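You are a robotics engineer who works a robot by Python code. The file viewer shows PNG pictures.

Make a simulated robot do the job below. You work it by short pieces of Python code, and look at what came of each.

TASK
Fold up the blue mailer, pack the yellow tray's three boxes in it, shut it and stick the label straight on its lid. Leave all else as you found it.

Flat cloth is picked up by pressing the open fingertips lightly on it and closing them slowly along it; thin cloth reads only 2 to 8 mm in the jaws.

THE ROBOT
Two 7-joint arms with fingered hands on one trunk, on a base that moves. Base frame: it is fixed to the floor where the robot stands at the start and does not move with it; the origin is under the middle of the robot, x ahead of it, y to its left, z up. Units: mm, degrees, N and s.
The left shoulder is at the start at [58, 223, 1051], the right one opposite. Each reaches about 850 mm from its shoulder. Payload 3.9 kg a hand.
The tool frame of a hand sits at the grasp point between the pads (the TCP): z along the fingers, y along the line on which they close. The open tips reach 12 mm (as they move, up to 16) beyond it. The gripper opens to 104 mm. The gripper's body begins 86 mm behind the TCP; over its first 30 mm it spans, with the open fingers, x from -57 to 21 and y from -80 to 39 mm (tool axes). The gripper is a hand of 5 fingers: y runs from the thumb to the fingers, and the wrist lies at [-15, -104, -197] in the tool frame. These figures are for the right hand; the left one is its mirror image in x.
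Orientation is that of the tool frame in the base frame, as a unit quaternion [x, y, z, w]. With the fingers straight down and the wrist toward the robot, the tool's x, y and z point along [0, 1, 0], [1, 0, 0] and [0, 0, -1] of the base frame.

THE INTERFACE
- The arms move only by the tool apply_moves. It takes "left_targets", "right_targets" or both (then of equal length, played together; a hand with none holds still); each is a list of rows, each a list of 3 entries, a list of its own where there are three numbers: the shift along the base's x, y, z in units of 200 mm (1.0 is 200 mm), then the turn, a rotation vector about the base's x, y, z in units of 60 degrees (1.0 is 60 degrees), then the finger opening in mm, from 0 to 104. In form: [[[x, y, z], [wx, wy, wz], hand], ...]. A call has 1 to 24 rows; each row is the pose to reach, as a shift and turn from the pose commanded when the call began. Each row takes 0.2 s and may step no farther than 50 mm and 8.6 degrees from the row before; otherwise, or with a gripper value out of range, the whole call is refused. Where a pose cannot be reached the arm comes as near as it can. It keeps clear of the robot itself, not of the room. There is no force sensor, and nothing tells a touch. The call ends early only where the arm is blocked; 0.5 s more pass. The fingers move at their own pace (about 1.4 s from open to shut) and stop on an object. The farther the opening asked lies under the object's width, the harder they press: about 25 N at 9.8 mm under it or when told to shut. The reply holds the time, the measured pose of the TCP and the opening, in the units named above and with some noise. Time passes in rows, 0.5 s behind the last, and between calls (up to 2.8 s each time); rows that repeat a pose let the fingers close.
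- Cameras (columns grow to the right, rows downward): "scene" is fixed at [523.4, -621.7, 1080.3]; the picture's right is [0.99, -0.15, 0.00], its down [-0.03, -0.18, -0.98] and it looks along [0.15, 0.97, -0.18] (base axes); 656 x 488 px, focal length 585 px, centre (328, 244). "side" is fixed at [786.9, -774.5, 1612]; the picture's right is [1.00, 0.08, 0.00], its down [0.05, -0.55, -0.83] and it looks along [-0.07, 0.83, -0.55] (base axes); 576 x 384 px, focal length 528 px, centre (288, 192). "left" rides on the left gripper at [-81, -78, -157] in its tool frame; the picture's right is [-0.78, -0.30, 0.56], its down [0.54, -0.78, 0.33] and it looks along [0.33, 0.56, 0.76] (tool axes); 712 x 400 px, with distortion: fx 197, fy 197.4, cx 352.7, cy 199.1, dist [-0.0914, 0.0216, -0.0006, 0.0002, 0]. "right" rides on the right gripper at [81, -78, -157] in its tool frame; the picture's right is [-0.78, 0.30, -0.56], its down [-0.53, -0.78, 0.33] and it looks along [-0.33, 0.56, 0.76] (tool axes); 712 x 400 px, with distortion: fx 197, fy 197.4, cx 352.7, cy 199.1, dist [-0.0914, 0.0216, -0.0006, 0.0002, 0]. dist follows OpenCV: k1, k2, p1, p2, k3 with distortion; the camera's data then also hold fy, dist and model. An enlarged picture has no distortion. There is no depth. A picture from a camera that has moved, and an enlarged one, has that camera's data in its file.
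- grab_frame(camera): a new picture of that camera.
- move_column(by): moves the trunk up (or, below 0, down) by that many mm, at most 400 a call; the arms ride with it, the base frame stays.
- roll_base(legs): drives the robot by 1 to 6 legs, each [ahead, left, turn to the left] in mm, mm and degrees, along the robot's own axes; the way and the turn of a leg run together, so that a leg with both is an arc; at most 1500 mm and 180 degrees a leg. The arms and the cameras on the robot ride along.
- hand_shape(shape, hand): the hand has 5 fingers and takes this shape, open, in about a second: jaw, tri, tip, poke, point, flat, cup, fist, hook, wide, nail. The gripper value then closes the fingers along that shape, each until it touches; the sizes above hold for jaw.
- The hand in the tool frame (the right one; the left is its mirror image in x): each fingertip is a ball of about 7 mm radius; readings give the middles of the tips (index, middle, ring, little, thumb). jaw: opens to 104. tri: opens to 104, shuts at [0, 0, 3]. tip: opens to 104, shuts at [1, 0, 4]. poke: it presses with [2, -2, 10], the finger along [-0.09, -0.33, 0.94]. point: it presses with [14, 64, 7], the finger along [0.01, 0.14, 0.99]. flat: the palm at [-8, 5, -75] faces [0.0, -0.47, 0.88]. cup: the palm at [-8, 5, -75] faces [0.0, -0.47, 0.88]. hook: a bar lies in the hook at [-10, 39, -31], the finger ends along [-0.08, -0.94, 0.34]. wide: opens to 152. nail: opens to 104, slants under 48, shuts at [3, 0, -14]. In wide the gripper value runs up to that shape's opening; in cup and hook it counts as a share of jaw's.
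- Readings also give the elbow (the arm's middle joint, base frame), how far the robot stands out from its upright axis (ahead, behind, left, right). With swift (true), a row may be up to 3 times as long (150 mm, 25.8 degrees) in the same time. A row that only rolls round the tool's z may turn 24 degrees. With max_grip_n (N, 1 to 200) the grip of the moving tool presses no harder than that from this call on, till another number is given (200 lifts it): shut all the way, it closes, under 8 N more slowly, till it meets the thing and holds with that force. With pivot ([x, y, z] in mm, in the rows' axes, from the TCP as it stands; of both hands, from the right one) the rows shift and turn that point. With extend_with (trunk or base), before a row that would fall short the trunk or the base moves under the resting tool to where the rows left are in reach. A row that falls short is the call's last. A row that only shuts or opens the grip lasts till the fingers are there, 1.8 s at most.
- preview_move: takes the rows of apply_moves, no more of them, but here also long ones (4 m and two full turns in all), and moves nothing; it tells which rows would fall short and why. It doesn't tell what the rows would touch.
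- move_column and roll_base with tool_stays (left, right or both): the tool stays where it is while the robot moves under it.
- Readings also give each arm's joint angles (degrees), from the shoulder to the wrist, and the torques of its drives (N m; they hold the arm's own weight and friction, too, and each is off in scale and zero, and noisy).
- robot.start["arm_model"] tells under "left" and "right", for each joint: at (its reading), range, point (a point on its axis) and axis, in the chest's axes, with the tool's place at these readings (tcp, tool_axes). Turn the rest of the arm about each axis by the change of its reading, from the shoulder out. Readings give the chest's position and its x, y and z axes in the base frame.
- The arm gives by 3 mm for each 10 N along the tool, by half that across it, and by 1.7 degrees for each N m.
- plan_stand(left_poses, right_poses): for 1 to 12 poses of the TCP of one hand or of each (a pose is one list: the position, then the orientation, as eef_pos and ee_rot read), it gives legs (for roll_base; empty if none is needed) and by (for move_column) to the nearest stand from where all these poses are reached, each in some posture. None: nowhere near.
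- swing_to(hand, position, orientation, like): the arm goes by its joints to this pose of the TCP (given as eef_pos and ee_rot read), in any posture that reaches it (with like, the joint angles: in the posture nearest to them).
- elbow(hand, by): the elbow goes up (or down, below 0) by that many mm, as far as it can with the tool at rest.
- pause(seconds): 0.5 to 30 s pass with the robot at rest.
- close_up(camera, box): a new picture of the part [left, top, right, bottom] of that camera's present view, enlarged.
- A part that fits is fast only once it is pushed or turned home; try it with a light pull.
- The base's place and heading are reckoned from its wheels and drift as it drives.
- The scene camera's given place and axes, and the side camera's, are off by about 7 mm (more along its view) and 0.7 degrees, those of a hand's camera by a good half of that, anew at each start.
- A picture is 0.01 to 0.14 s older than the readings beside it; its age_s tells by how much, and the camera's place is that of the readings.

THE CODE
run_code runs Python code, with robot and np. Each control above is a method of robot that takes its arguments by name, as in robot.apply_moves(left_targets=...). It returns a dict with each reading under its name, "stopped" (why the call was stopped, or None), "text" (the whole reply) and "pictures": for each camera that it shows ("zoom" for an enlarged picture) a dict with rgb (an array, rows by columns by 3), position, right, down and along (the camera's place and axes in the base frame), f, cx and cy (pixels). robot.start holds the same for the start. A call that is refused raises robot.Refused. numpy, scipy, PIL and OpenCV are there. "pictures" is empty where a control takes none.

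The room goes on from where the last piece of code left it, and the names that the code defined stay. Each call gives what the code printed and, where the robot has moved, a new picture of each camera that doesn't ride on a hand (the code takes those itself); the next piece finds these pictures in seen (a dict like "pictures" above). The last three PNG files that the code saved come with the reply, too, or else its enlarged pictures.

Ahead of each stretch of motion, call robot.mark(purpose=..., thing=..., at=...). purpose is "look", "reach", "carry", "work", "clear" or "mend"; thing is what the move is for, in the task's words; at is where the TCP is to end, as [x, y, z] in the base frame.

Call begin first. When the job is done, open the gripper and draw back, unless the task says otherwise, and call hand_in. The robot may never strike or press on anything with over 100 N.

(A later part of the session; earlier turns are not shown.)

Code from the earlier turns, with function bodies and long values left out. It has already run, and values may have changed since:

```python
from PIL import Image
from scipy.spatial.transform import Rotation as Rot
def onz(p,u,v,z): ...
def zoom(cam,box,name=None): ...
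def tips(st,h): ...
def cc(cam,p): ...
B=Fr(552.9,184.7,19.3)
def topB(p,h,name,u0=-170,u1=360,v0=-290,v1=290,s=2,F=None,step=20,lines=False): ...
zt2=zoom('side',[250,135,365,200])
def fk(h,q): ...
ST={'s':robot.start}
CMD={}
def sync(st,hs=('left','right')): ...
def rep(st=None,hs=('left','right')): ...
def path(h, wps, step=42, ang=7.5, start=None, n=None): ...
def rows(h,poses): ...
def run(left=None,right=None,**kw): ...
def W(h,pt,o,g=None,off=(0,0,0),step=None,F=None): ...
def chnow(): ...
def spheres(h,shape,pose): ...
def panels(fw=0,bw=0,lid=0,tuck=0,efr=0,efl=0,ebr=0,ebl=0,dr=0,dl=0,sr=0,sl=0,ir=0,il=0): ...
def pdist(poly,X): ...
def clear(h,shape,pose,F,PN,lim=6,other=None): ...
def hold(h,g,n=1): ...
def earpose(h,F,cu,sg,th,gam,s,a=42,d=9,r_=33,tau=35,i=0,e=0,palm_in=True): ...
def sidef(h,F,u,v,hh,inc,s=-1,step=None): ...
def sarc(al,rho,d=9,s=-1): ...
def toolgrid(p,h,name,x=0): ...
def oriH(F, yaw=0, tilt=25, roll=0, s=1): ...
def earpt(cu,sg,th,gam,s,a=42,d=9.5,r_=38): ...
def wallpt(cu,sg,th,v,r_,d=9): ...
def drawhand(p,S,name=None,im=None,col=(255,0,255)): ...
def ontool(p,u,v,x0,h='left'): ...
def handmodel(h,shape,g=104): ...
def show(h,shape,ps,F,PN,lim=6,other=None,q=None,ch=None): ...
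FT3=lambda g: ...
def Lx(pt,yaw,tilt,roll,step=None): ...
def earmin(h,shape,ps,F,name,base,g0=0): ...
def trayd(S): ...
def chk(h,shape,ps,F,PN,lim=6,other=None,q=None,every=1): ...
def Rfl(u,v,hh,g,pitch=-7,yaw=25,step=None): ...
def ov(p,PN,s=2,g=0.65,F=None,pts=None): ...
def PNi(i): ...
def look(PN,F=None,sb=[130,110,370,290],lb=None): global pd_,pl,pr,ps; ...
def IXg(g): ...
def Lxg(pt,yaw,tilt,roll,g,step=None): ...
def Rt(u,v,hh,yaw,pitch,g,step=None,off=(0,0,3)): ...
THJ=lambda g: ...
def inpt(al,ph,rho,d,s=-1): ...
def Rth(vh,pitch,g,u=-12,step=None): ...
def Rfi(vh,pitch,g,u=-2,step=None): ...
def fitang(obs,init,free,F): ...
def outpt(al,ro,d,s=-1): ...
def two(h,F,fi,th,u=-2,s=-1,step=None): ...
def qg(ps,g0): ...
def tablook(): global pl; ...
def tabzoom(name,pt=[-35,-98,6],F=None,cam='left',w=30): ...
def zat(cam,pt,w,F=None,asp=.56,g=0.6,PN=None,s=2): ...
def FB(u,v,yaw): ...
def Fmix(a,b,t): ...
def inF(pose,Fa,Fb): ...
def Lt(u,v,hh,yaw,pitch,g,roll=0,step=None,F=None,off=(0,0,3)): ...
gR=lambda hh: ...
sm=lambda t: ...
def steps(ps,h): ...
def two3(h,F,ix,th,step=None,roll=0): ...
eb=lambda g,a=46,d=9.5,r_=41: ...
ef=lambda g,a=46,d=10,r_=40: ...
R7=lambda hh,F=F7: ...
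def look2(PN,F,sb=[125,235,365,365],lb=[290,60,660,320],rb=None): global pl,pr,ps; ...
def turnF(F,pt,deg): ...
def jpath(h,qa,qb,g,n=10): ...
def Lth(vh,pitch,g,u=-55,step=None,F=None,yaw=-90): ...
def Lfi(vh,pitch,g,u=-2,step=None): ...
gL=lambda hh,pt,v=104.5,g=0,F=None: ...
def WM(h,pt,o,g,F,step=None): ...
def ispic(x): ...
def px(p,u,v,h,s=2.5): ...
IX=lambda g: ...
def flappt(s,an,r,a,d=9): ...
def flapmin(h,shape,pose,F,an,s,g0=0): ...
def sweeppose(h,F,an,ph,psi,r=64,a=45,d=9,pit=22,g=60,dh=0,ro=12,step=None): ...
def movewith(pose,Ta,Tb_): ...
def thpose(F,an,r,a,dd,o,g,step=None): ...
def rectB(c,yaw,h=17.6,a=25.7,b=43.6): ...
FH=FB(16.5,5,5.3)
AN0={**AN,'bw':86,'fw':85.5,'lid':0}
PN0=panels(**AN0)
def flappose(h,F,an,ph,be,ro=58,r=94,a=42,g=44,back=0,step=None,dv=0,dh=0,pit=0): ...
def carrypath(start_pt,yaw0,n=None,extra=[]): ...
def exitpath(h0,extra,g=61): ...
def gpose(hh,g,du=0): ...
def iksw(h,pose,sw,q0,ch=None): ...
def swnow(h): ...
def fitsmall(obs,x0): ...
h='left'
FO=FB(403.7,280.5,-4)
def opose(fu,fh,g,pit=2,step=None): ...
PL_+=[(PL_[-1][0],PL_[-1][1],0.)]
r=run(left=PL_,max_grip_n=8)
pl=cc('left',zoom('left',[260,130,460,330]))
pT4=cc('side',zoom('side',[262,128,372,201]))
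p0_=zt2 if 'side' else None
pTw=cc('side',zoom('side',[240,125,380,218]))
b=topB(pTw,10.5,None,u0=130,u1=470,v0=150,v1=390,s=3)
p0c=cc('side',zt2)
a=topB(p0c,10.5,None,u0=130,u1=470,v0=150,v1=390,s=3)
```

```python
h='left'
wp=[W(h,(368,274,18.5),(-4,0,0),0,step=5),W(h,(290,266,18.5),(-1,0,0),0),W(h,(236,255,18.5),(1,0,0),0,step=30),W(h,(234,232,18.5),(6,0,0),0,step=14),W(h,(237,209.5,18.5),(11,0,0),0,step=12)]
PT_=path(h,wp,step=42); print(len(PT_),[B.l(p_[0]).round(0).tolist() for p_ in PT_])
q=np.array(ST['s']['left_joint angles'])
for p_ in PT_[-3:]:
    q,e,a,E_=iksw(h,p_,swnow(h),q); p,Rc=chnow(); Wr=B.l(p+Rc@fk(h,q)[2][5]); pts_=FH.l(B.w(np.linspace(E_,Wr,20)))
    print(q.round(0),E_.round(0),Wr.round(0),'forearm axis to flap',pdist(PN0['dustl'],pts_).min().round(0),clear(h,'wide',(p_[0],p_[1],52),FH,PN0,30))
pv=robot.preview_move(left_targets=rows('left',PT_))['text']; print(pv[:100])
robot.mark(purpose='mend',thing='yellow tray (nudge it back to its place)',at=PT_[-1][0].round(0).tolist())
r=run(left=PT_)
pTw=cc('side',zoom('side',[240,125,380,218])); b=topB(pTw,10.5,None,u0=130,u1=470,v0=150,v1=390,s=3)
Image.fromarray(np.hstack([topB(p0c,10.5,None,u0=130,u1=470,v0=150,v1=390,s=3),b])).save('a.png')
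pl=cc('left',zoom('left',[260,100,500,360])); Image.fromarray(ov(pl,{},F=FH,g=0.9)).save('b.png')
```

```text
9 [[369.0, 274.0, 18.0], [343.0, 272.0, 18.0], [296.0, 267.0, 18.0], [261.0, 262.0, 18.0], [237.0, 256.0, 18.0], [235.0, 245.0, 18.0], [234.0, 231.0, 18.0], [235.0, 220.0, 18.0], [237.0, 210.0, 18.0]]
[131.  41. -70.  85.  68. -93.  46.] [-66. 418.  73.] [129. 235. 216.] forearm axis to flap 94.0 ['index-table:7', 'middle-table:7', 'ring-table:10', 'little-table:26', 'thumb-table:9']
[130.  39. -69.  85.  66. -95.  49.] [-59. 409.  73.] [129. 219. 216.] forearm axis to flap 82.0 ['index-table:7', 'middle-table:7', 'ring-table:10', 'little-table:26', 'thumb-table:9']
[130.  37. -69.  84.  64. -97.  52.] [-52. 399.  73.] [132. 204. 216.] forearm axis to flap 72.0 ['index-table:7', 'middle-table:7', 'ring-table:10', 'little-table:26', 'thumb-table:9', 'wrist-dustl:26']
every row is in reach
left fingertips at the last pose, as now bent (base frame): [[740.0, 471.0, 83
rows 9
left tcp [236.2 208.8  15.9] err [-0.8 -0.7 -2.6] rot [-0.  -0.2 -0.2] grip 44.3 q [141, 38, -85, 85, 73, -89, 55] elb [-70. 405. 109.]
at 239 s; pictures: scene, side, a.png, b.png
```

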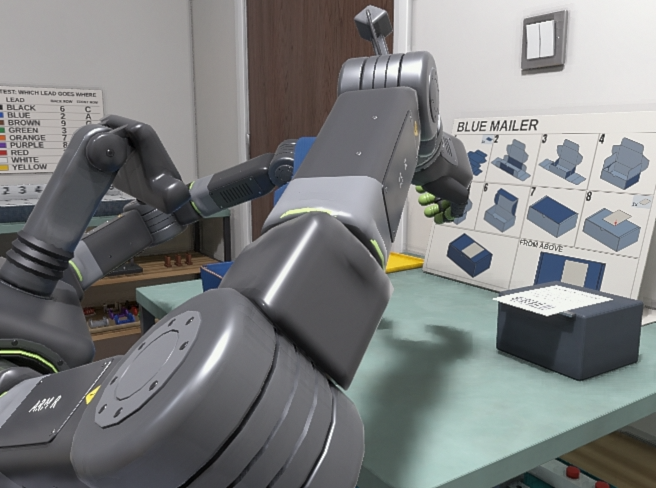

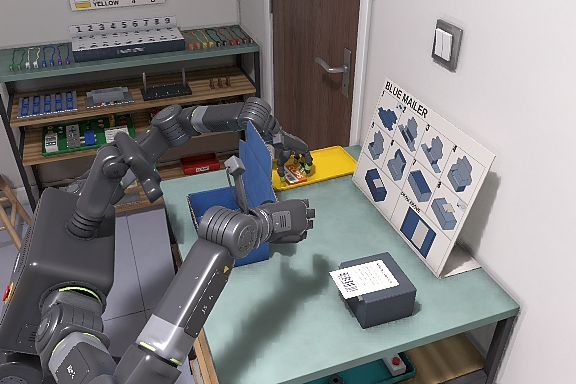

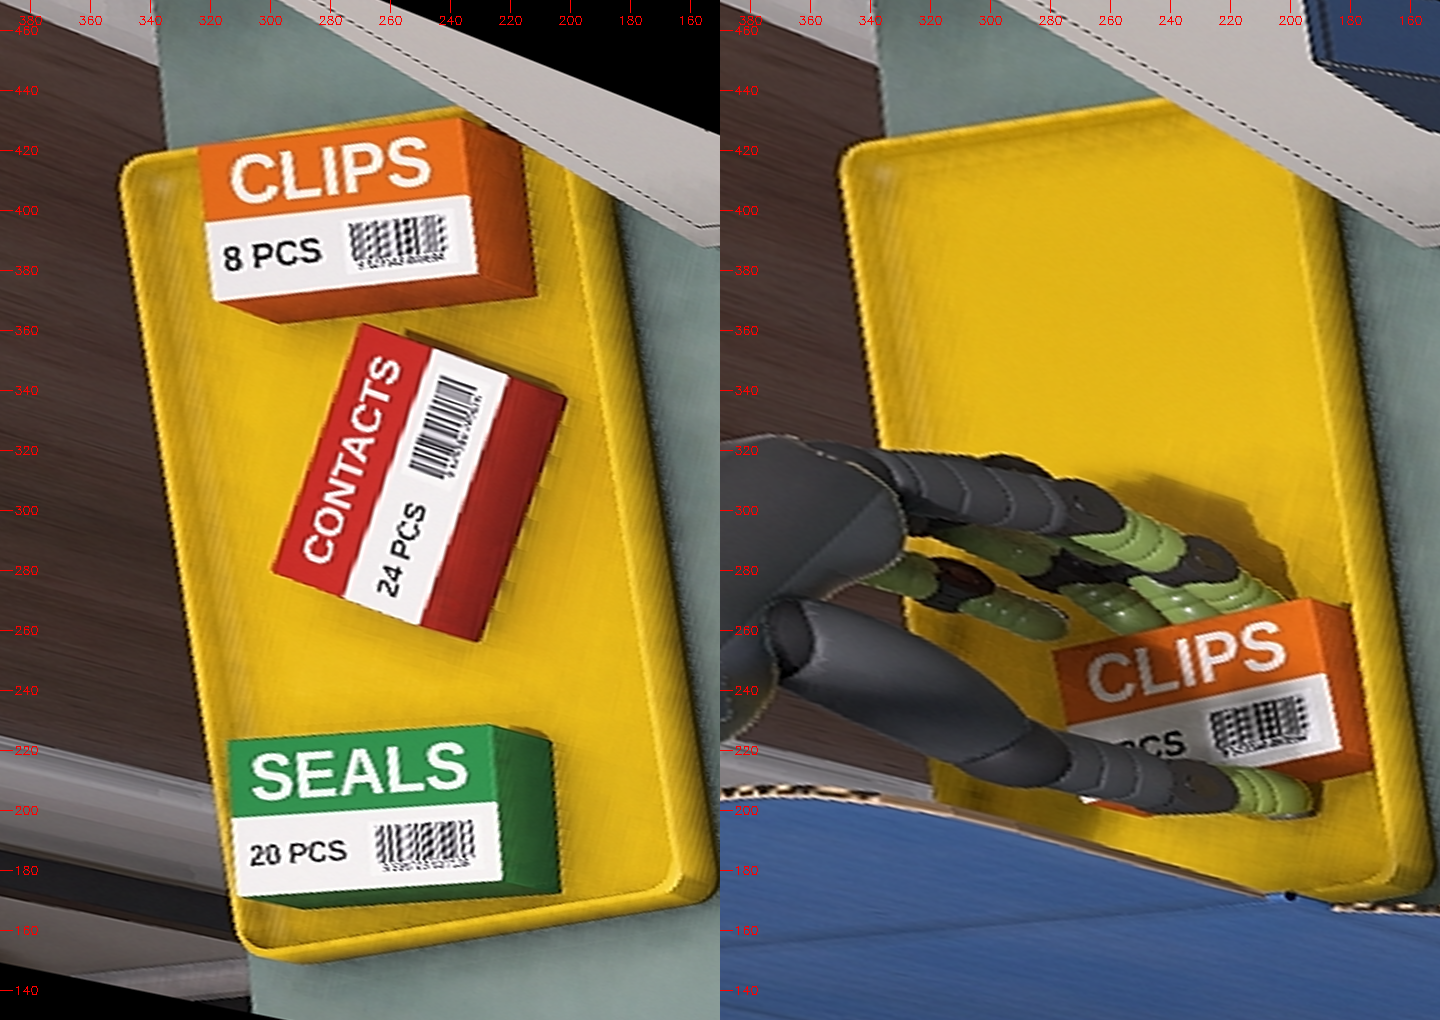

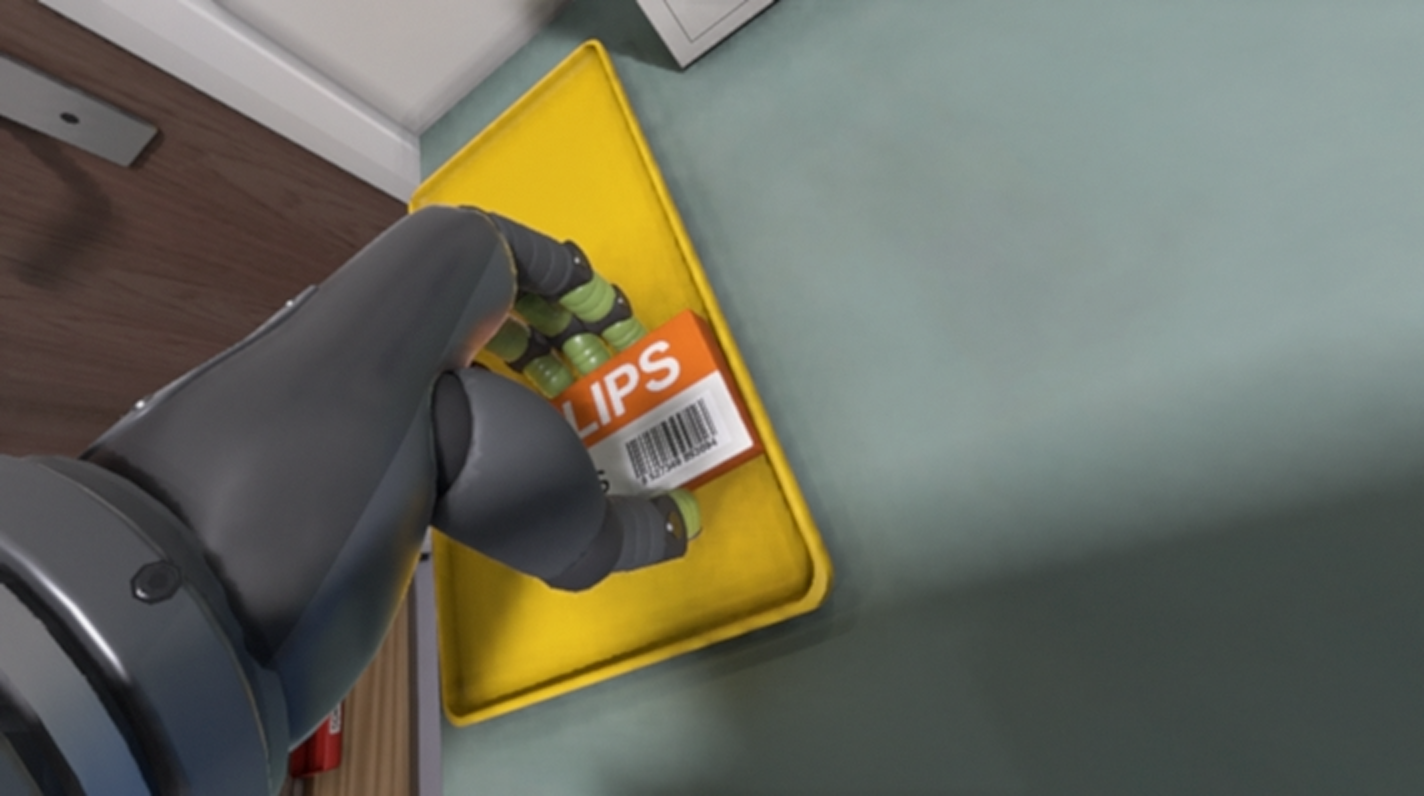

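```python
h='left'; print(ST['s']['left_fingertips'])
o2=(0,0,2)
t2=path(h,[W(h,(236,214,22),(11,0,0),0,step=8),W(h,(230,228,48),(10,0,0),0,step=26),W(h,(170,270,84),(8,0,0),0),W(h,(60,262,100),(6,0,1),0),W(h,(-14,175,104),o2,0,F=FH),W(h,(-10,85,104),o2,0,F=FH),W(h,(0,2,98),o2,0,F=FH),W(h,(2,-6,78),o2,0,F=FH,step=26)],step=40)
chk(h,'wide',[(p_[0],p_[1],50.) for p_ in t2],FH,PN0,14,every=2)
pv=robot.preview_move(left_targets=rows('left',t2))['text']; print(pv[:100])
if 'every row' in pv:
    robot.mark(purpose='carry',thing='orange box into the blue mailer',at=FH.w([2,-7,48]).round(0).tolist())
    r=run(left=t2); print(FH.l(tips(r,'left')).round(1).tolist())
    pl=cc('left',zoom('left',[230,60,560,340])); Image.fromarray(ov(pl,{},F=FH,g=0.7)).save('a.png')
    pr=cc('right',zoom('right',[160,220,400,399])); Image.fromarray(ov(pr,{},F=FH,g=0.7)).save('b.png')
```

```text
[[-6.5, 29.0, 4.1], [10.9, 27.8, 4.6], [27.8, 29.5, 0.0], [42.4, 24.9, -11.1], [-1.5, -33.7, 3.5]]
0 TRAY -8 tcp [237. 190.  26.] idx [270. 187.  22.] thb [205. 187.  24.] q [138.  39. -79.  84.  71. -92.  53.] 0.0 el [-66. 408. 100.] []
2  tcp [211. 230.  69.] idx [244. 226.  66.] thb [178. 228.  67.] q [142.  44. -76.  85.  75. -96.  47.] 0.0 el [-90. 431. 113.] []
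4  tcp [140. 252.  92.] idx [173. 247.  88.] thb [107. 251.  90.] q [ 147.   52.  -74.   97.   81. -102.   50.] 0.0 el [-128.  465.  117.] []
6  tcp [ 62. 251. 100.] idx [ 95. 246.  97.] thb [ 29. 251.  98.] q [ 151.   57.  -71.  110.   89. -108.   56.] 0.0 el [-157.  483.  121.] []
8  tcp [ -4. 200. 104.] idx [ 28. 194. 100.] thb [-37. 200. 102.] q [ 158.   52.  -71.  119.   99. -112.   72.] 0.0 el [-151.  464.  153.] []
10  tcp [-13. 126. 104.] idx [ 19. 120. 100.] thb [-46. 126. 102.] q [ 160.   39.  -74.  116.  100. -110.   82.] 0.0 el [-120.  410.  191.] []
12  tcp [ -5.  40. 103.] idx [27. 35. 99.] thb [-38.  40. 101.] q [ 161.   24.  -77.  108.   98. -108.   88.] 0.0 el [-91. 335. 218.] []
14  tcp [ 2. -6. 78.] idx [ 35. -12.  74.] thb [-31.  -6.  76.] q [ 159.   17.  -80.  105.   95. -105.   92.] 0.0 el [-74. 295. 217.] []
every row is in reach
left fingertips at the last pose, as now bent (base frame): [[600.0, 195.0, 89
rows 15
left tcp [21.1 -2.3 73.5] err [ 2.1 -1.5 -4.5] rot [-0.1  0.1  0.2] grip 44.3 q [158, 16, -79, 104, 94, -105, 92] elb [-73. 296. 215.]
[[32.9, -14.0, 69.1], [31.7, 3.4, 69.2], [33.4, 20.2, 74.4], [28.7, 34.4, 86.0], [-29.8, -9.2, 70.0]]
at 244 s; pictures: scene, side, a.png, b.png
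```

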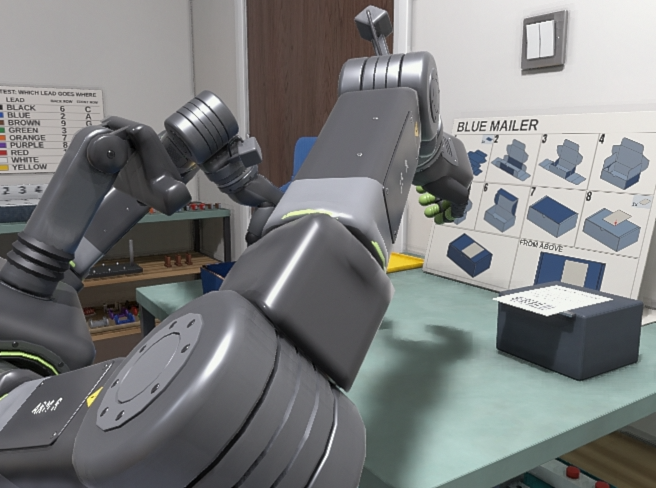

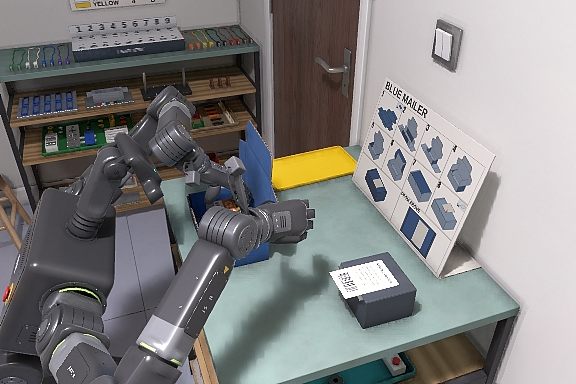

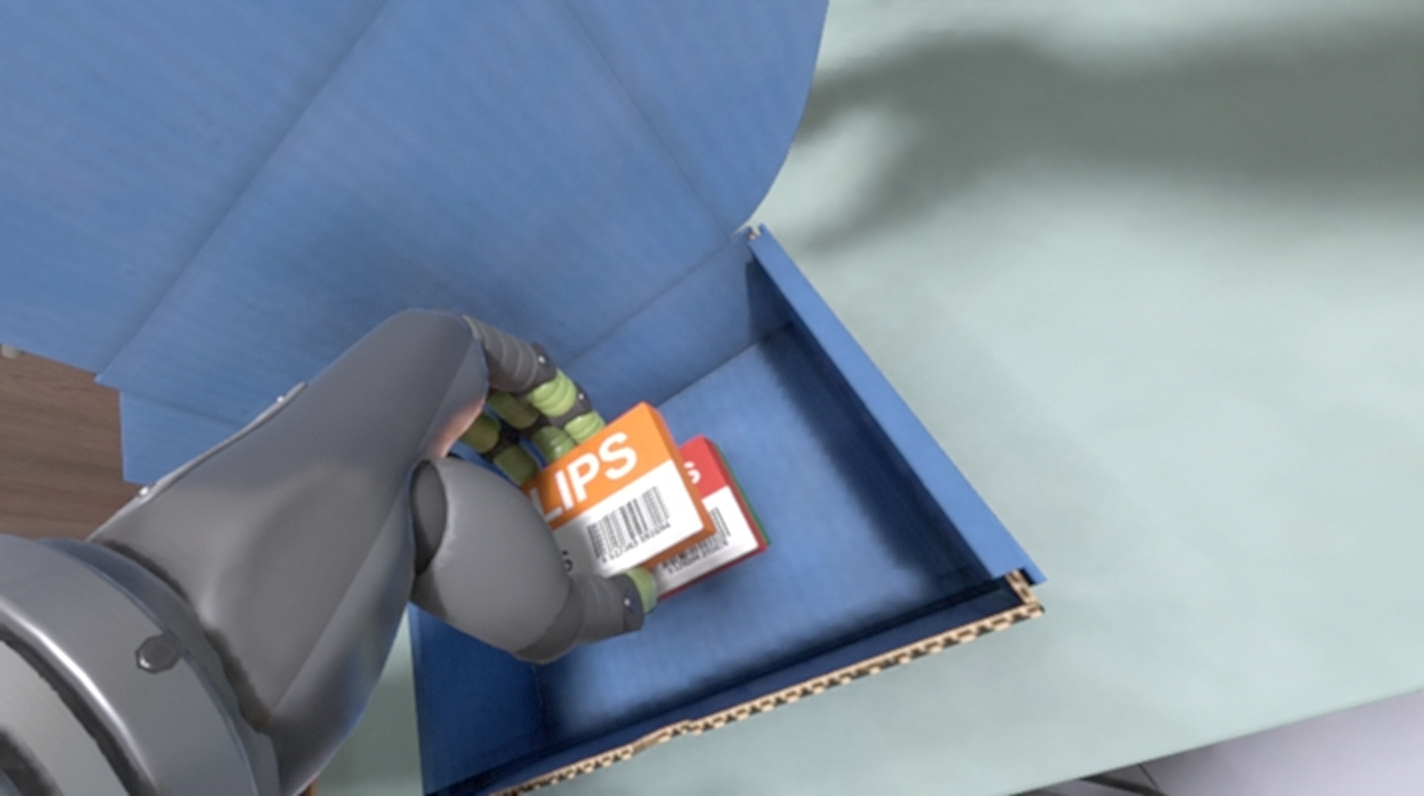

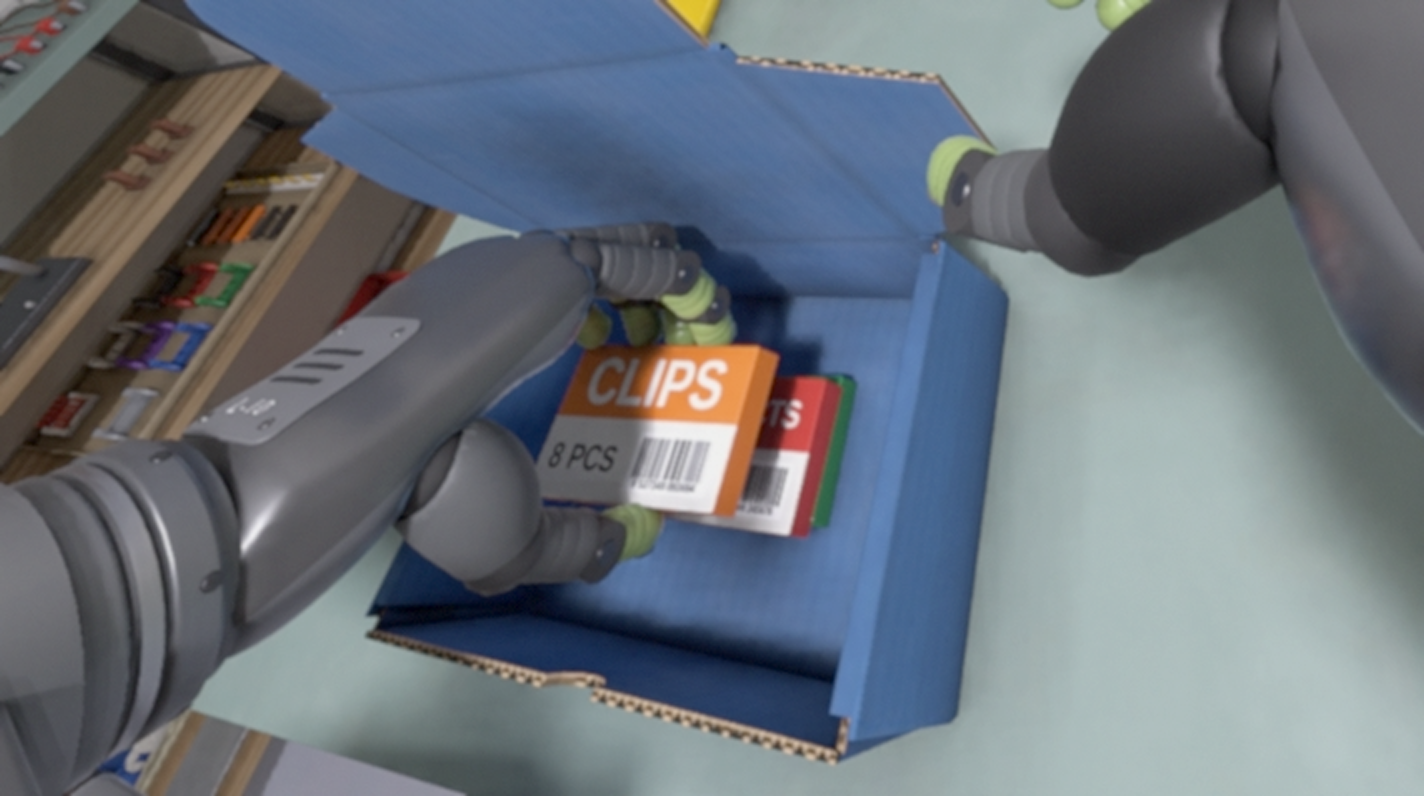

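```python
obs=[(pl,642,402,(25.7,-43.6,0)),(pl,704,531,(-25.7,-43.6,0)),(pl,716,531,(-25.7,-43.6,-15.6)),(pl,659,408,(25.7,-43.6,-15.6)),(pr,757,346,(25.7,-43.6,0)),(pr,714,514,(-25.7,-43.6,0)),(pr,584,351,(25.7,43.6,0)),(pr,779,355,(25.7,-43.6,-15.6)),(pr,734,515,(-25.7,-43.6,-15.6))]
x=fitsmall(obs,np.array([0,0,72,0,0,0.]))
print('red',[FH.l(onz(pr,u/2,v/2,820+33.2)).round(1).tolist() for u,v in[(826,377),(789,537)]],[FH.l(onz(pl,u/2,v/2,820+33.2)).round(1).tolist() for u,v in[(700,436),(760,548)]])
```

```text
[-0.1  6.4 74.2  1.5 -1.8  1. ] 2.0
bottom corners [[-24.2, -37.6, 57.1], [-26.4, 49.6, 58.5], [27.2, -36.3, 58.8], [25.0, 50.9, 60.2]]
red [[24.9, -44.1, 33.2], [-28.2, -44.5, 33.2]] [[21.7, -39.9, 33.2], [-29.5, -40.9, 33.2]]
at 244 s; pictures: none, as the robot has not moved
```

```python
h='left'
PP=[W(h,p_,(-1,0,2),g,F=FH) for p_,g in[((0,-9,64),0),((-0.5,-10.5,54),0),((-0.5,-10.5,49),0),((-0.5,-10.5,48),62)]]
r=run(left=PP+hold(h,62,0)); print(FH.l(tips(r,'left')).round(1).tolist())
pl=cc('left',zoom('left',[230,60,560,340])); Image.fromarray(ov(pl,{},F=FH,g=0.7)).save('a.png')
pr=cc('right',zoom('right',[160,220,400,399])); Image.fromarray(ov(pr,{},F=FH,g=0.7)).save('b.png')
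```

```text
rows 4
left tcp [17.6 -6.1 46.3] err [ 0.6 -0.6 -1.7] rot [0.2 0.2 0.1] grip 50.4 q [156, 16, -80, 109, 92, -104, 95] elb [-66. 292. 199.]
[[31.3, -17.1, 41.5], [31.2, -0.8, 43.3], [31.7, 16.6, 47.1], [28.0, 29.9, 59.7], [-36.5, -10.7, 43.1]]
at 245 s; pictures: scene, side, a.png, b.png
```

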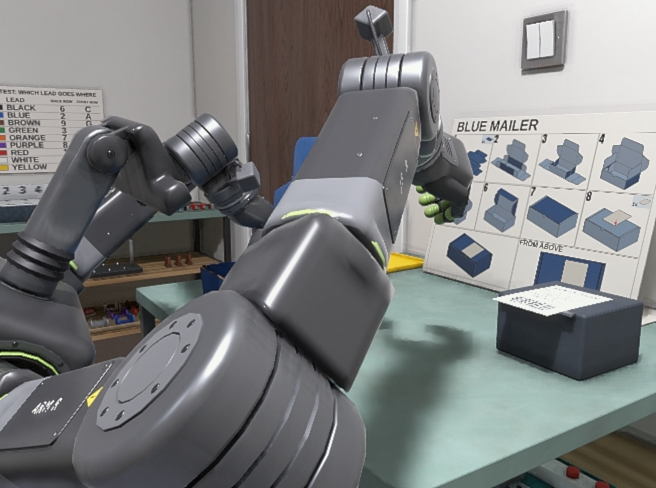

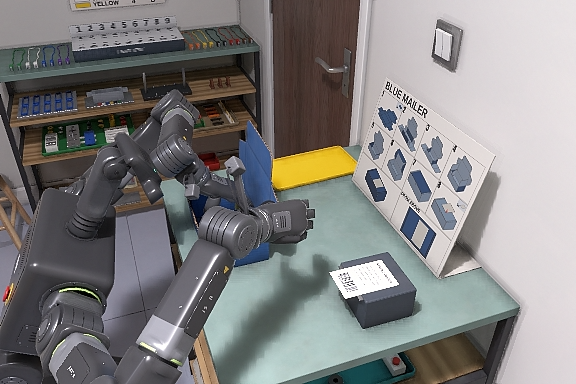

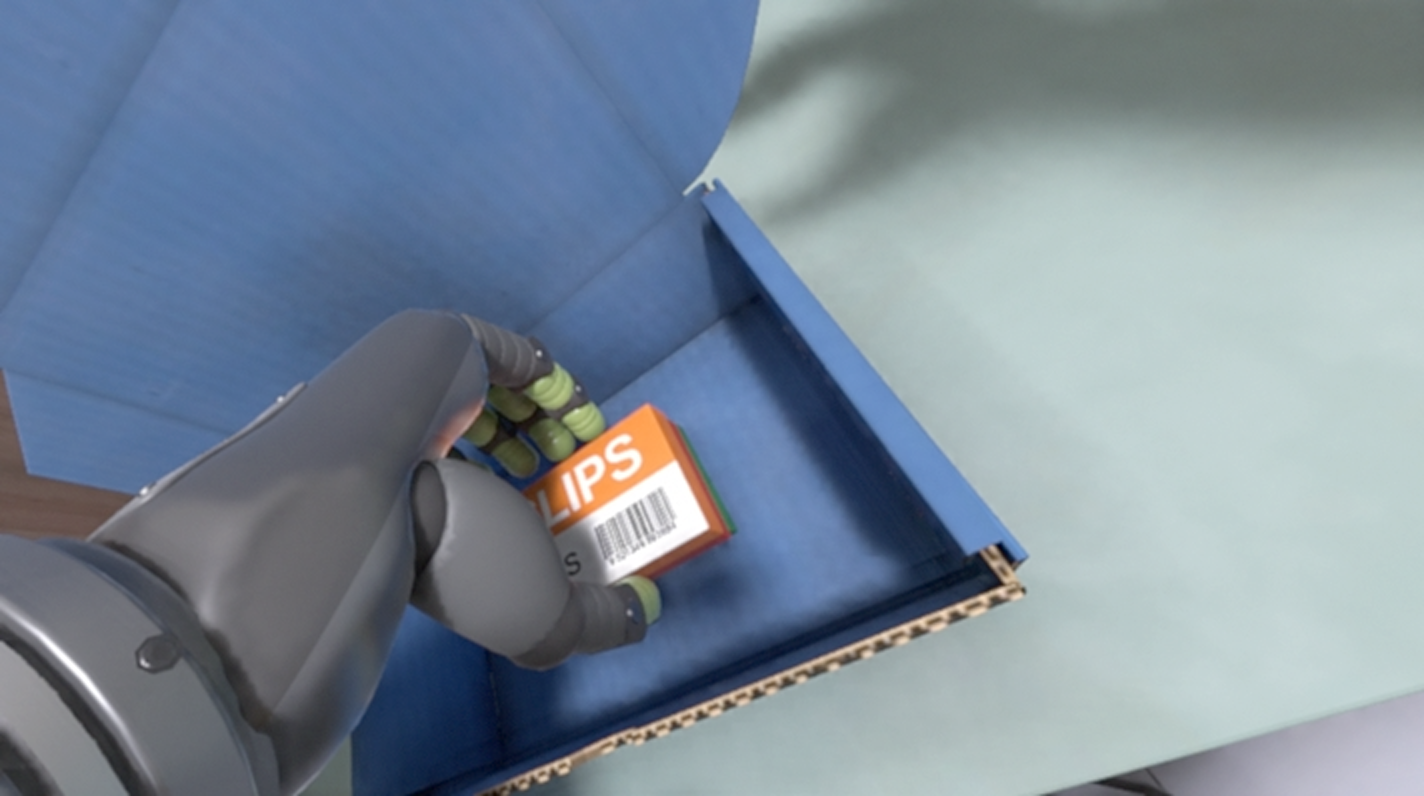

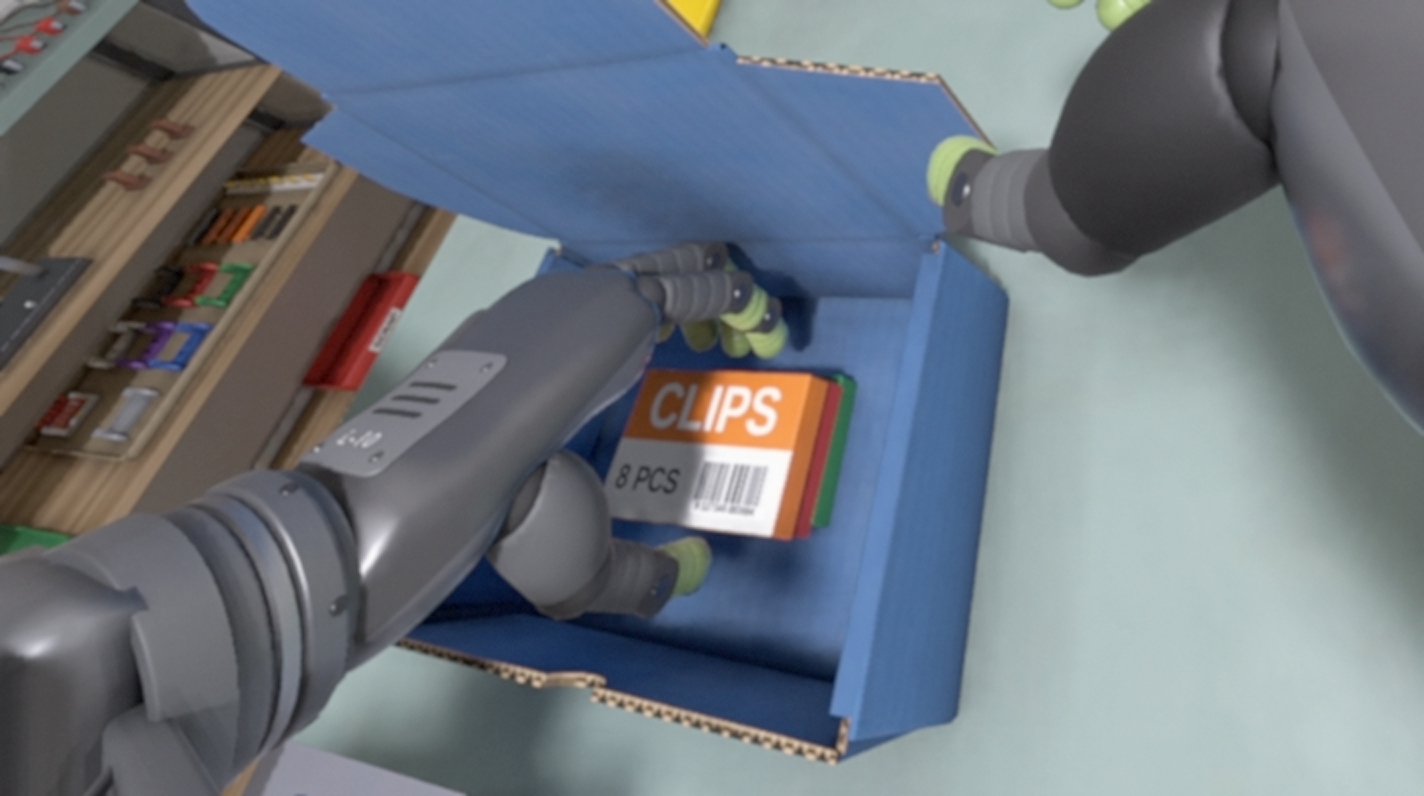

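```python
def lidang(tau):
    bw=float(np.clip(86+(tau+4)*0.5,86,92)); return {**AN0,'bw':bw,'lid':tau-(bw-90)}
FOLD=[(0,12),(8,19),(19,26),(31,33),(44,40),(57,46),(70,52),(83,57),(96,61)]
TAU=[2,9,16,23,30,36,42,46]
def closetraj(h,F,ro=58,r=98,a=40,be2=61):
    A_=[flappose(h,F,AN0,ph,be,ro=ro,r=r,a=a,g=0) for ph,be in FOLD]
    B_=[flappose(h,F,lidang(t),96,be2,ro=ro,r=r,a=a,g=0) for t in TAU]
    return A_+B_
CH={130:(B.w([-494.7,1.2,370.6]),B.R@Rot.from_euler('y',1.6,degrees=True).as_matrix()),0:(B.w([-453,0,236]),B.R@Rot.from_euler('y',9.7,degrees=True).as_matrix())}
for tr in(130,0):
  for h in('left','right'):
    for sw in(60,85):
        T_=closetraj(h,FH); q=np.array([60,45,-60,95,80,-45,50.]); out=[]
        for i,p_ in enumerate(T_):
            q,e,a,E_=iksw(h,p_,sw,q,CH[tr])
            if i in(0,2,4,6,8,12,16): out.append(f'{q.round(0).astype(int).tolist()}'+(f'!{e:.0f}' if e>1 else ''))
        print(tr,h,sw,' '.join(out),E_.round(0))
T_l=closetraj('left',FH); T_r=closetraj('right',FH)
for i in(0,4,8,12,14,16):
    an={**(AN0 if i<9 else lidang(TAU[i-9])),'dl':FOLD[min(i,8)][0],'dr':FOLD[min(i,8)][0]}
    print(i,FH.l(T_l[i][0]).round(0),clear('left','wide',(T_l[i][0],T_l[i][1],2.),FH,panels(**an),8,spheres('right','jaw',T_r[i])))
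```

```text
130 left 60 [37, 48, -37, 107, 49, -40, 81] [35, 47, -40, 118, 21, -52, 110] [39, 43, -50, 124, 4, -72, 129] [46, 36, -61, 124, -5, -91, 141] [51, 28, -68, 120, -8, -104, 147] [48, 29, -74, 127, -14, -109, 151] [44, 30, -79, 126, -19, -109, 156] [-254.  370.  158.]
130 left 85 [64, 59, -75, 107, 39, -25, 108] [64, 58, -78, 118, 14, -45, 138] [68, 52, -85, 124, 6, -70, 153] [73, 42, -91, 124, 6, -91, 163] [75, 32, -94, 120, 9, -104, 170] [68, 31, -95, 127, 2, -111, 172] [61, 31, -96, 126, -6, -112, 172] [-206.  372.  219.]
130 right 60 [46, 44, -43, 95, 71, -38, 57] [41, 45, -43, 107, 38, -43, 93] [41, 43, -49, 117, 14, -59, 119] [46, 38, -57, 120, 1, -77, 133] [50, 31, -65, 119, -4, -91, 141] [45, 34, -68, 126, -10, -94, 145] [40, 35, -72, 127, -17, -93, 149] [-277. -398.  157.]
130 right 85 [69, 53, -79, 95, 78, -20, 68] [68, 55, -80, 107, 28, -31, 122] [69, 52, -84, 117, 11, -54, 145] [72, 44, -89, 120, 7, -75, 156] [75, 35, -92, 119, 7, -90, 163] [71, 37, -97, 126, 1, -96, 168] [67, 37, -101, 127, -5, -97, 171] [-208. -404.  252.]
0 left 60 [60, 55, -34, 120, 59, -57, 90] [61, 52, -36, 130, 39, -72, 112] [66, 44, -44, 136, 25, -93, 127] [72, 34, -53, 136, 14, -113, 135] [104, 32, -88, 131, 34, -115, 171] [101, 36, -88, 140, 31, -115, 172]!29 [93, 38, -90, 143, 21, -115, 172]!42 [-145.  405.  197.]
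0 left 85 [96, 67, -79, 120, 59, -38, 106] [96, 64, -79, 130, 40, -57, 132] [97, 55, -80, 136, 31, -82, 148] [98, 43, -80, 136, 29, -104, 158] [104, 32, -88, 131, 34, -115, 171] [101, 36, -88, 140, 31, -115, 172]!29 [93, 38, -90, 143, 21, -115, 172]!42 [-145.  405.  197.]
0 right 60 [68, 50, -41, 108, 72, -52, 74] [65, 50, -40, 120, 49, -61, 99] [67, 45, -44, 129, 32, -79, 119] [71, 37, -51, 132, 20, -98, 130] [74, 27, -56, 130, 12, -112, 135] [84, 34, -73, 140, 19, -115, 154] [88, 35, -87, 144, 17, -115, 165] [-142. -398.  174.]
0 right 85 [98, 60, -82, 108, 80, -32, 81] [97, 61, -81, 120, 49, -44, 118] [97, 56, -81, 129, 35, -66, 139] [98, 46, -81, 132, 30, -88, 151] [98, 35, -81, 130, 28, -104, 158] [95, 36, -84, 140, 25, -111, 164] [91, 35, -89, 144, 18, -114, 167] [-140. -398.  186.]
0 [ 78. 140. 168.] ['index-dustl:1', 'middle-dustl:-0', 'ring-dustl:-2', 'thumb-dustl:-0']
4 [ 49. 128. 170.] ['index-dustl:-0', 'middle-dustl:1', 'ring-dustl:2', 'thumb-dustl:-0']
8 [ 37.  95. 171.] ['index-dustl:-4', 'middle-dustl:1', 'ring-dustl:8', 'thumb-dustl:-2']
12 [-12.  95. 145.] ['index-dustl:-4', 'middle-dustl:2', 'thumb-dustl:-2']
14 [-27.  95. 126.] ['index-dustl:-4', 'middle-dustl:2', 'thumb-dustl:-2']
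16 [-36.  95. 110.] ['index-dustl:-4', 'middle-dustl:2', 'ring-outl:5', 'ring-inl:7', 'little-outl:7', 'thumb-dustl:-2']
at 245 s; pictures: none, as the robot has not moved
```

```python
h='left'
PX=path(h,[W(h,(-1,-9,66),(-1,0,2),62,F=FH,step=18),W(h,(-6,10,104),(0,0,-4),62,F=FH,step=30)])
robot.mark(purpose='clear',thing='blue mailer (packed)',at=PX[-1][0].round(0).tolist())
r=run(left=PX,max_grip_n=25)
if not r['stopped']:
    robot.mark(purpose='reach',thing="mailer's dust flaps",at=flappose('left',FH,AN0,0,12)[0].round(0).tolist())
    r=robot.move_column(by=300,tool_stays='both'); ST['s']=r; print(r['stopped'],r['trunk travel left (down, up)']); rep(r); sync(r)
    print(swnow('left'),swnow('right'))
ps=cc('scene',zoom('scene',[170,135,470,358])); Image.fromarray(ov(ps,PN0,F=FH,g=0.65)).save('a.png')
pr=cc('right',zoom('right',[130,180,400,399])); Image.fromarray(ov(pr,PN0,F=FH,g=0.7)).save('b.png')
```

```text
rows 3
left tcp [ 10.3  13.9 104.7] err [ 0.7 -0.5  0.7] rot [-0.1  0.1 -0.2] grip 61.8 q [159, 22, -75, 106, 96, -104, 92] elb [-84. 324. 216.]
None [-305.0, 86.0]
left tcp [ 12.8  13.9 102.9] err [ 3.2 -0.5 -1.1] rot [-0.1  0.2 -0.2] grip 61.8 q [101, 19, -114, 106, 53, -69, 107] elb [-142.  310.  417.]
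right tcp [ 101.  -181.6  196.3] err [ 0.8 -2.3 -2. ] rot [0.2 0.2 0.1] grip 44.6 q [94, 59, -109, 95, 122, -10, 35] elb [-272. -496.  372.]
110.98199913889053 102.4668062530908
at 252 s; pictures: scene, side, a.png, b.png
```

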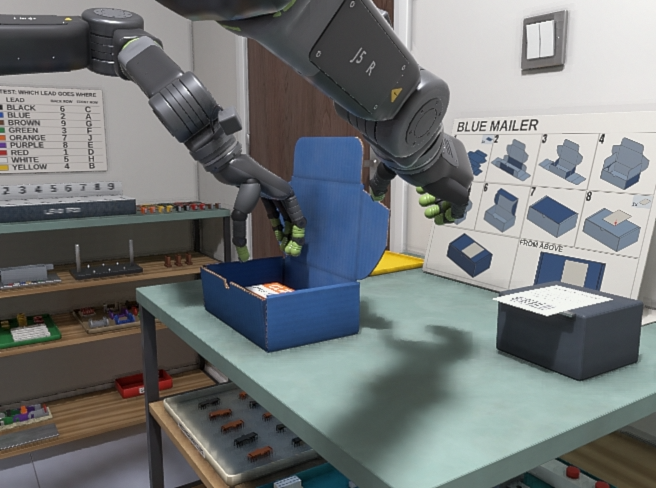

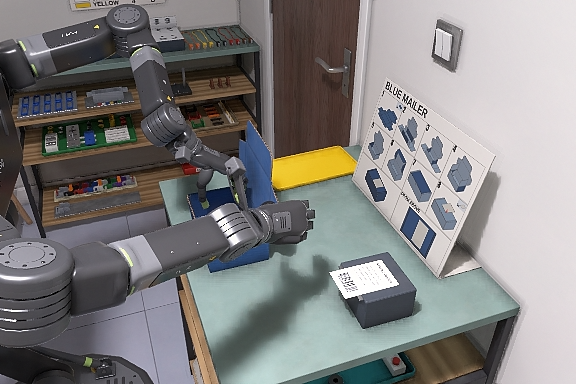

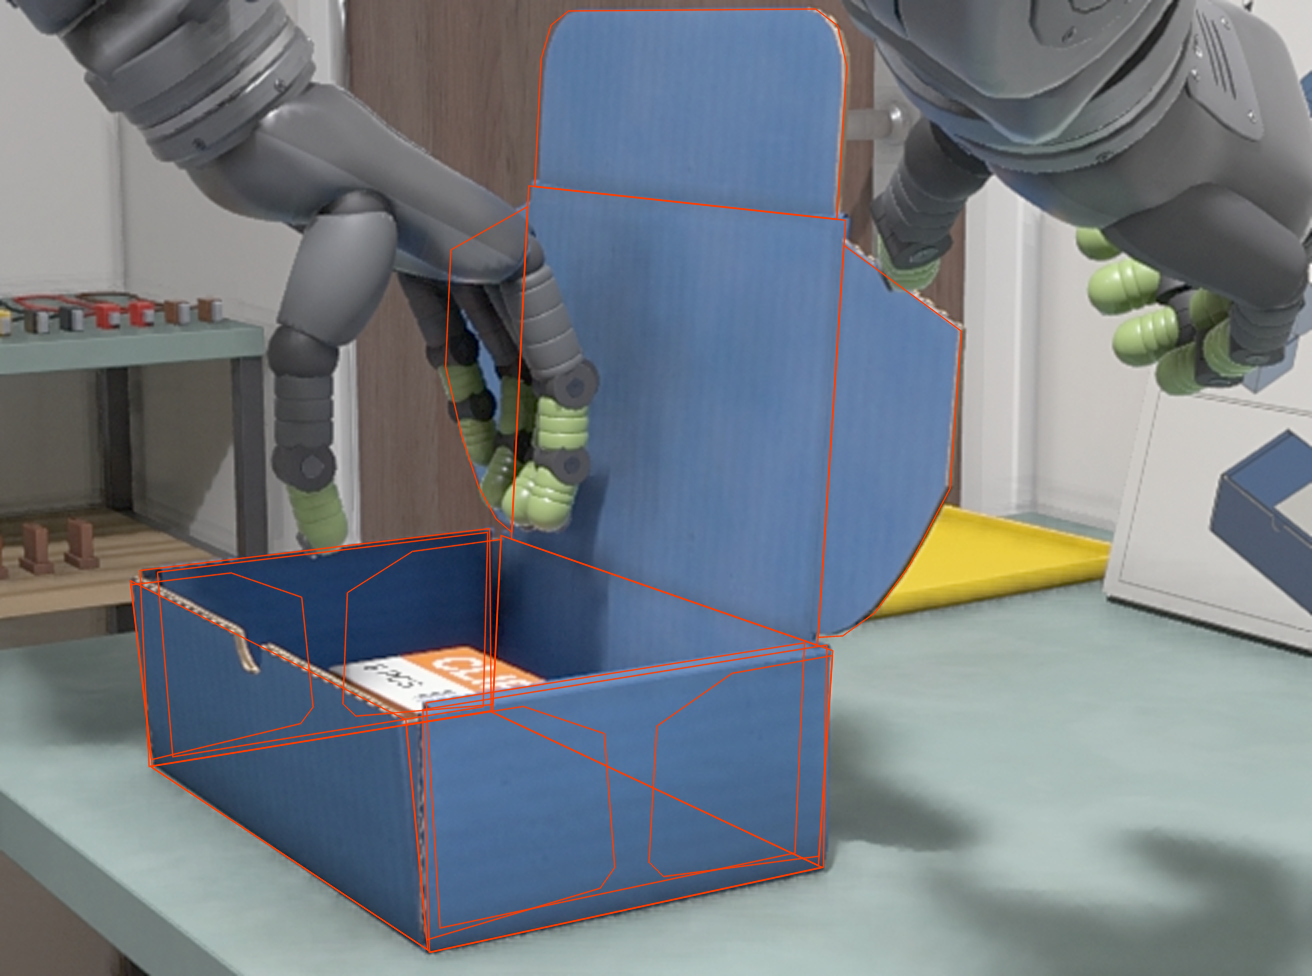

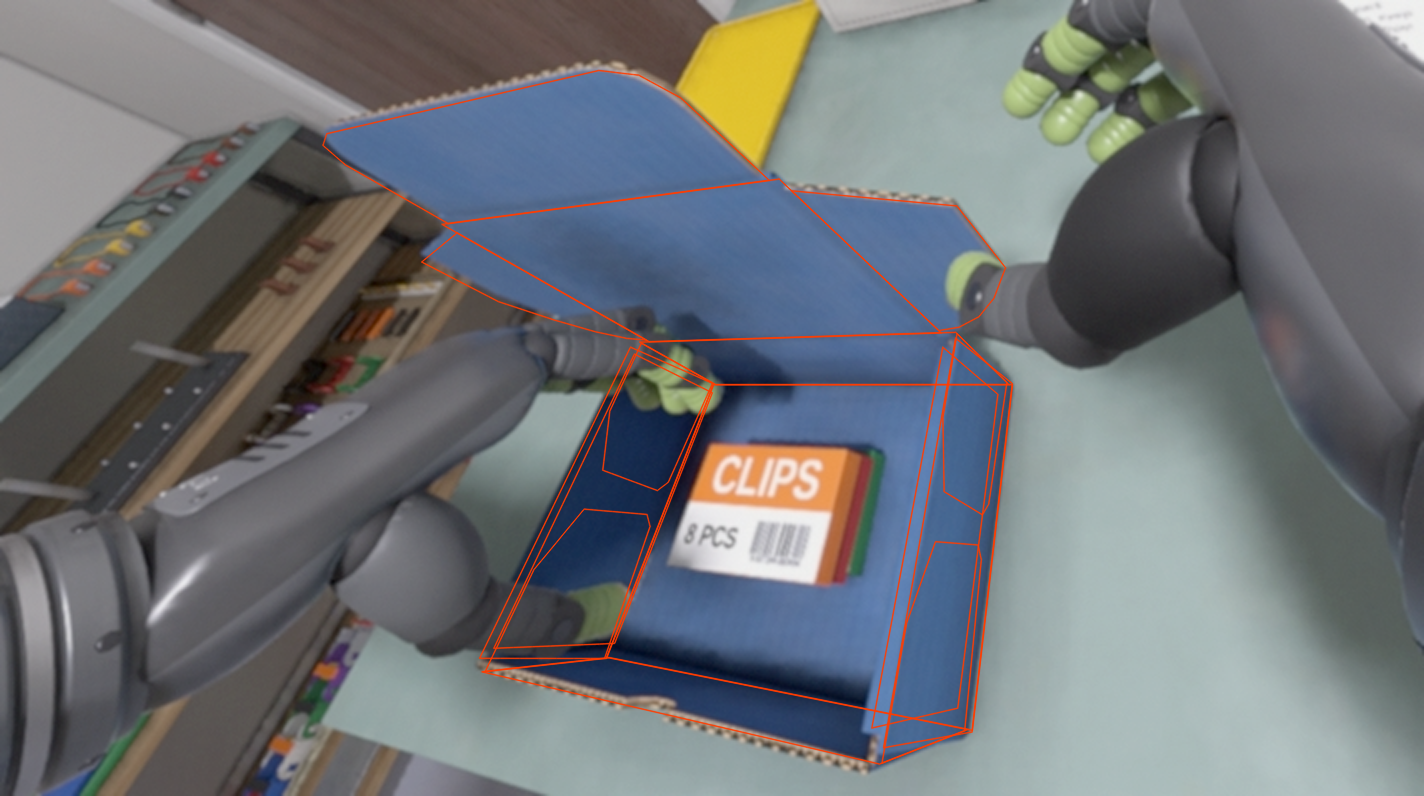

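```python
RO=55; RP,AP=96,44
FOLD1=[(7,17),(17,23),(28,29),(39,34),(50,38),(61,41)]
def pinchp(h,F,an,ph,be,g=0,back=0,**k): return flappose(h,F,an,ph,be,ro=RO,r=RP,a=AP,g=g,back=back,**k)
def pushp(h,F,an,ph,be,g,r=100.5,a=36,d=8,dh=0,dv=0):
    s=1 if h=='left' else -1
    return W(h,flappt(s,{**an,('dl' if s>0 else 'dr'):ph},r,a,d)+[0,-s*dv,dh],(s*be,0,-s*RO),g,IX(g),F=F)
TAU=[2,9,16,23,30,37,44,50,54]
def alltraj(h,F):
    return [pinchp(h,F,AN0,0,12)]+[pinchp(h,F,AN0,*x) for x in FOLD1]+[pushp(h,F,AN0,ph,41,g,a=a) for ph,g,a in[(70,10,37),(79,20,36),(88,30,35),(98,30,34)]]+[pushp(h,F,lidang(t),98,41,30,a=34) for t in TAU]
for h in('left','right'):
    for sw in(55,70,swnow(h)):
        T_=alltraj(h,FH); q=np.array([60,45,-60,95,80,-45,50.]); out=[]
        for i,p_ in enumerate(T_):
            q,e,a,E_=iksw(h,p_,sw,q)
            if i in(0,3,6,10,15,19): out.append(f'{q.round(0).astype(int).tolist()}'+(f'!{e:.0f}' if e>1 else ''))
        print(h,round(sw),' '.join(out),E_.round(0))
    print('  now ->',[ (sw,iksw(h,(*CMD[h],0),sw,np.array(ST['s'][h+'_joint angles']))[3].round(0).tolist()) for sw in(55,70)])
T_l=alltraj('left',FH); T_r=alltraj('right',FH)
PH=[0]+[x[0] for x in FOLD1]+[70,79,88,98]+[98]*9
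for i in(0,3,6,7,9,10,15,17,19):
    an={**(AN0 if i<11 else lidang(TAU[i-11])),'dl':PH[i],'dr':PH[i]}
    print(i,FH.l(T_l[i][0]).round(0),clear('left','wide',(T_l[i][0],T_l[i][1],max(T_l[i][2],2.)),FH,panels(**an),9,spheres('right','jaw',T_r[i])))
```

```text
left 55 [33, 45, -30, 108, 49, -46, 75] [31, 44, -35, 120, 19, -60, 108] [36, 40, -46, 126, 3, -78, 124] [39, 37, -53, 127, 0, -83, 128] [32, 39, -58, 135, -10, -86, 133] [27, 40, -63, 134, -18, -83, 138] [-332.  417.  141.]
left 70 [45, 54, -49, 108, 48, -37, 88] [45, 53, -54, 120, 17, -56, 123] [51, 47, -64, 126, 6, -77, 138] [54, 43, -70, 127, 4, -83, 142] [49, 44, -76, 135, -6, -88, 147] [44, 44, -82, 134, -14, -87, 152] [-282.  433.  192.]
left 111 [102, 57, -124, 108, 8, -18, 156] [103, 53, -125, 120, 7, -48, 169] [96, 47, -117, 126, 11, -72, 172] [93, 42, -113, 127, 12, -78, 172] [80, 43, -111, 135, 1, -89, 172] [71, 42, -111, 134, -7, -91, 172] [-216.  424.  276.]
  now -> [(55, [-189.0, 303.0, 198.0]), (70, [-167.0, 324.0, 252.0])]
right 55 [45, 41, -39, 95, 66, -44, 56] [39, 42, -39, 110, 32, -51, 94] [40, 39, -46, 119, 13, -66, 115] [41, 37, -51, 122, 9, -70, 119] [31, 41, -52, 131, 0, -71, 123] [24, 42, -54, 130, -8, -67, 126] [-351. -434.  140.]
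right 70 [56, 48, -57, 95, 71, -33, 63] [51, 49, -58, 110, 30, -45, 108] [53, 46, -64, 119, 13, -63, 129] [55, 43, -68, 122, 10, -68, 133] [47, 47, -70, 131, 0, -71, 138] [41, 48, -73, 130, -9, -69, 141] [-307. -457.  192.]
right 102 [91, 51, -107, 95, 73, -10, 83] [92, 52, -110, 110, 15, -33, 149] [93, 47, -112, 119, 11, -56, 162] [93, 43, -112, 122, 11, -63, 165] [88, 45, -117, 131, 1, -71, 170] [80, 45, -118, 130, -8, -73, 172] [-222. -448.  314.]
  now -> [(55, [-292.0, -456.0, 203.0]), (70, [-290.0, -483.0, 253.0])]
0 [ 78. 144. 166.] ['index-dustl:1', 'middle-dustl:-0', 'ring-dustl:-1', 'thumb-dustl:-0']
3 [ 57. 138. 168.] ['index-dustl:-0', 'middle-dustl:1', 'ring-dustl:2', 'thumb-dustl:0']
6 [ 38. 121. 169.] ['index-dustl:-2', 'middle-dustl:2', 'ring-dustl:6', 'thumb-dustl:-1']
7 [ 33. 114. 168.] ['index-dustl:-1', 'middle-dustl:5', 'thumb-dustl:3']
9 [ 23.  97. 169.] ['index-dustl:-1', 'middle-dustl:6']
10 [ 23.  91. 169.] ['index-dustl:-1', 'middle-dustl:7']
15 [-37.  91. 136.] ['index-dustl:-1', 'middle-dustl:8']
17 [-51.  91. 114.] ['index-dustl:-1', 'middle-dustl:8']
19 [-58.  91.  97.] ['index-dustl:-1', 'middle-dustl:8', 'middle-outl:5', 'middle-inl:7', 'ring-efl:4', 'ring-outl:1', 'ring-inl:7']
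at 252 s; pictures: none, as the robot has not moved
```

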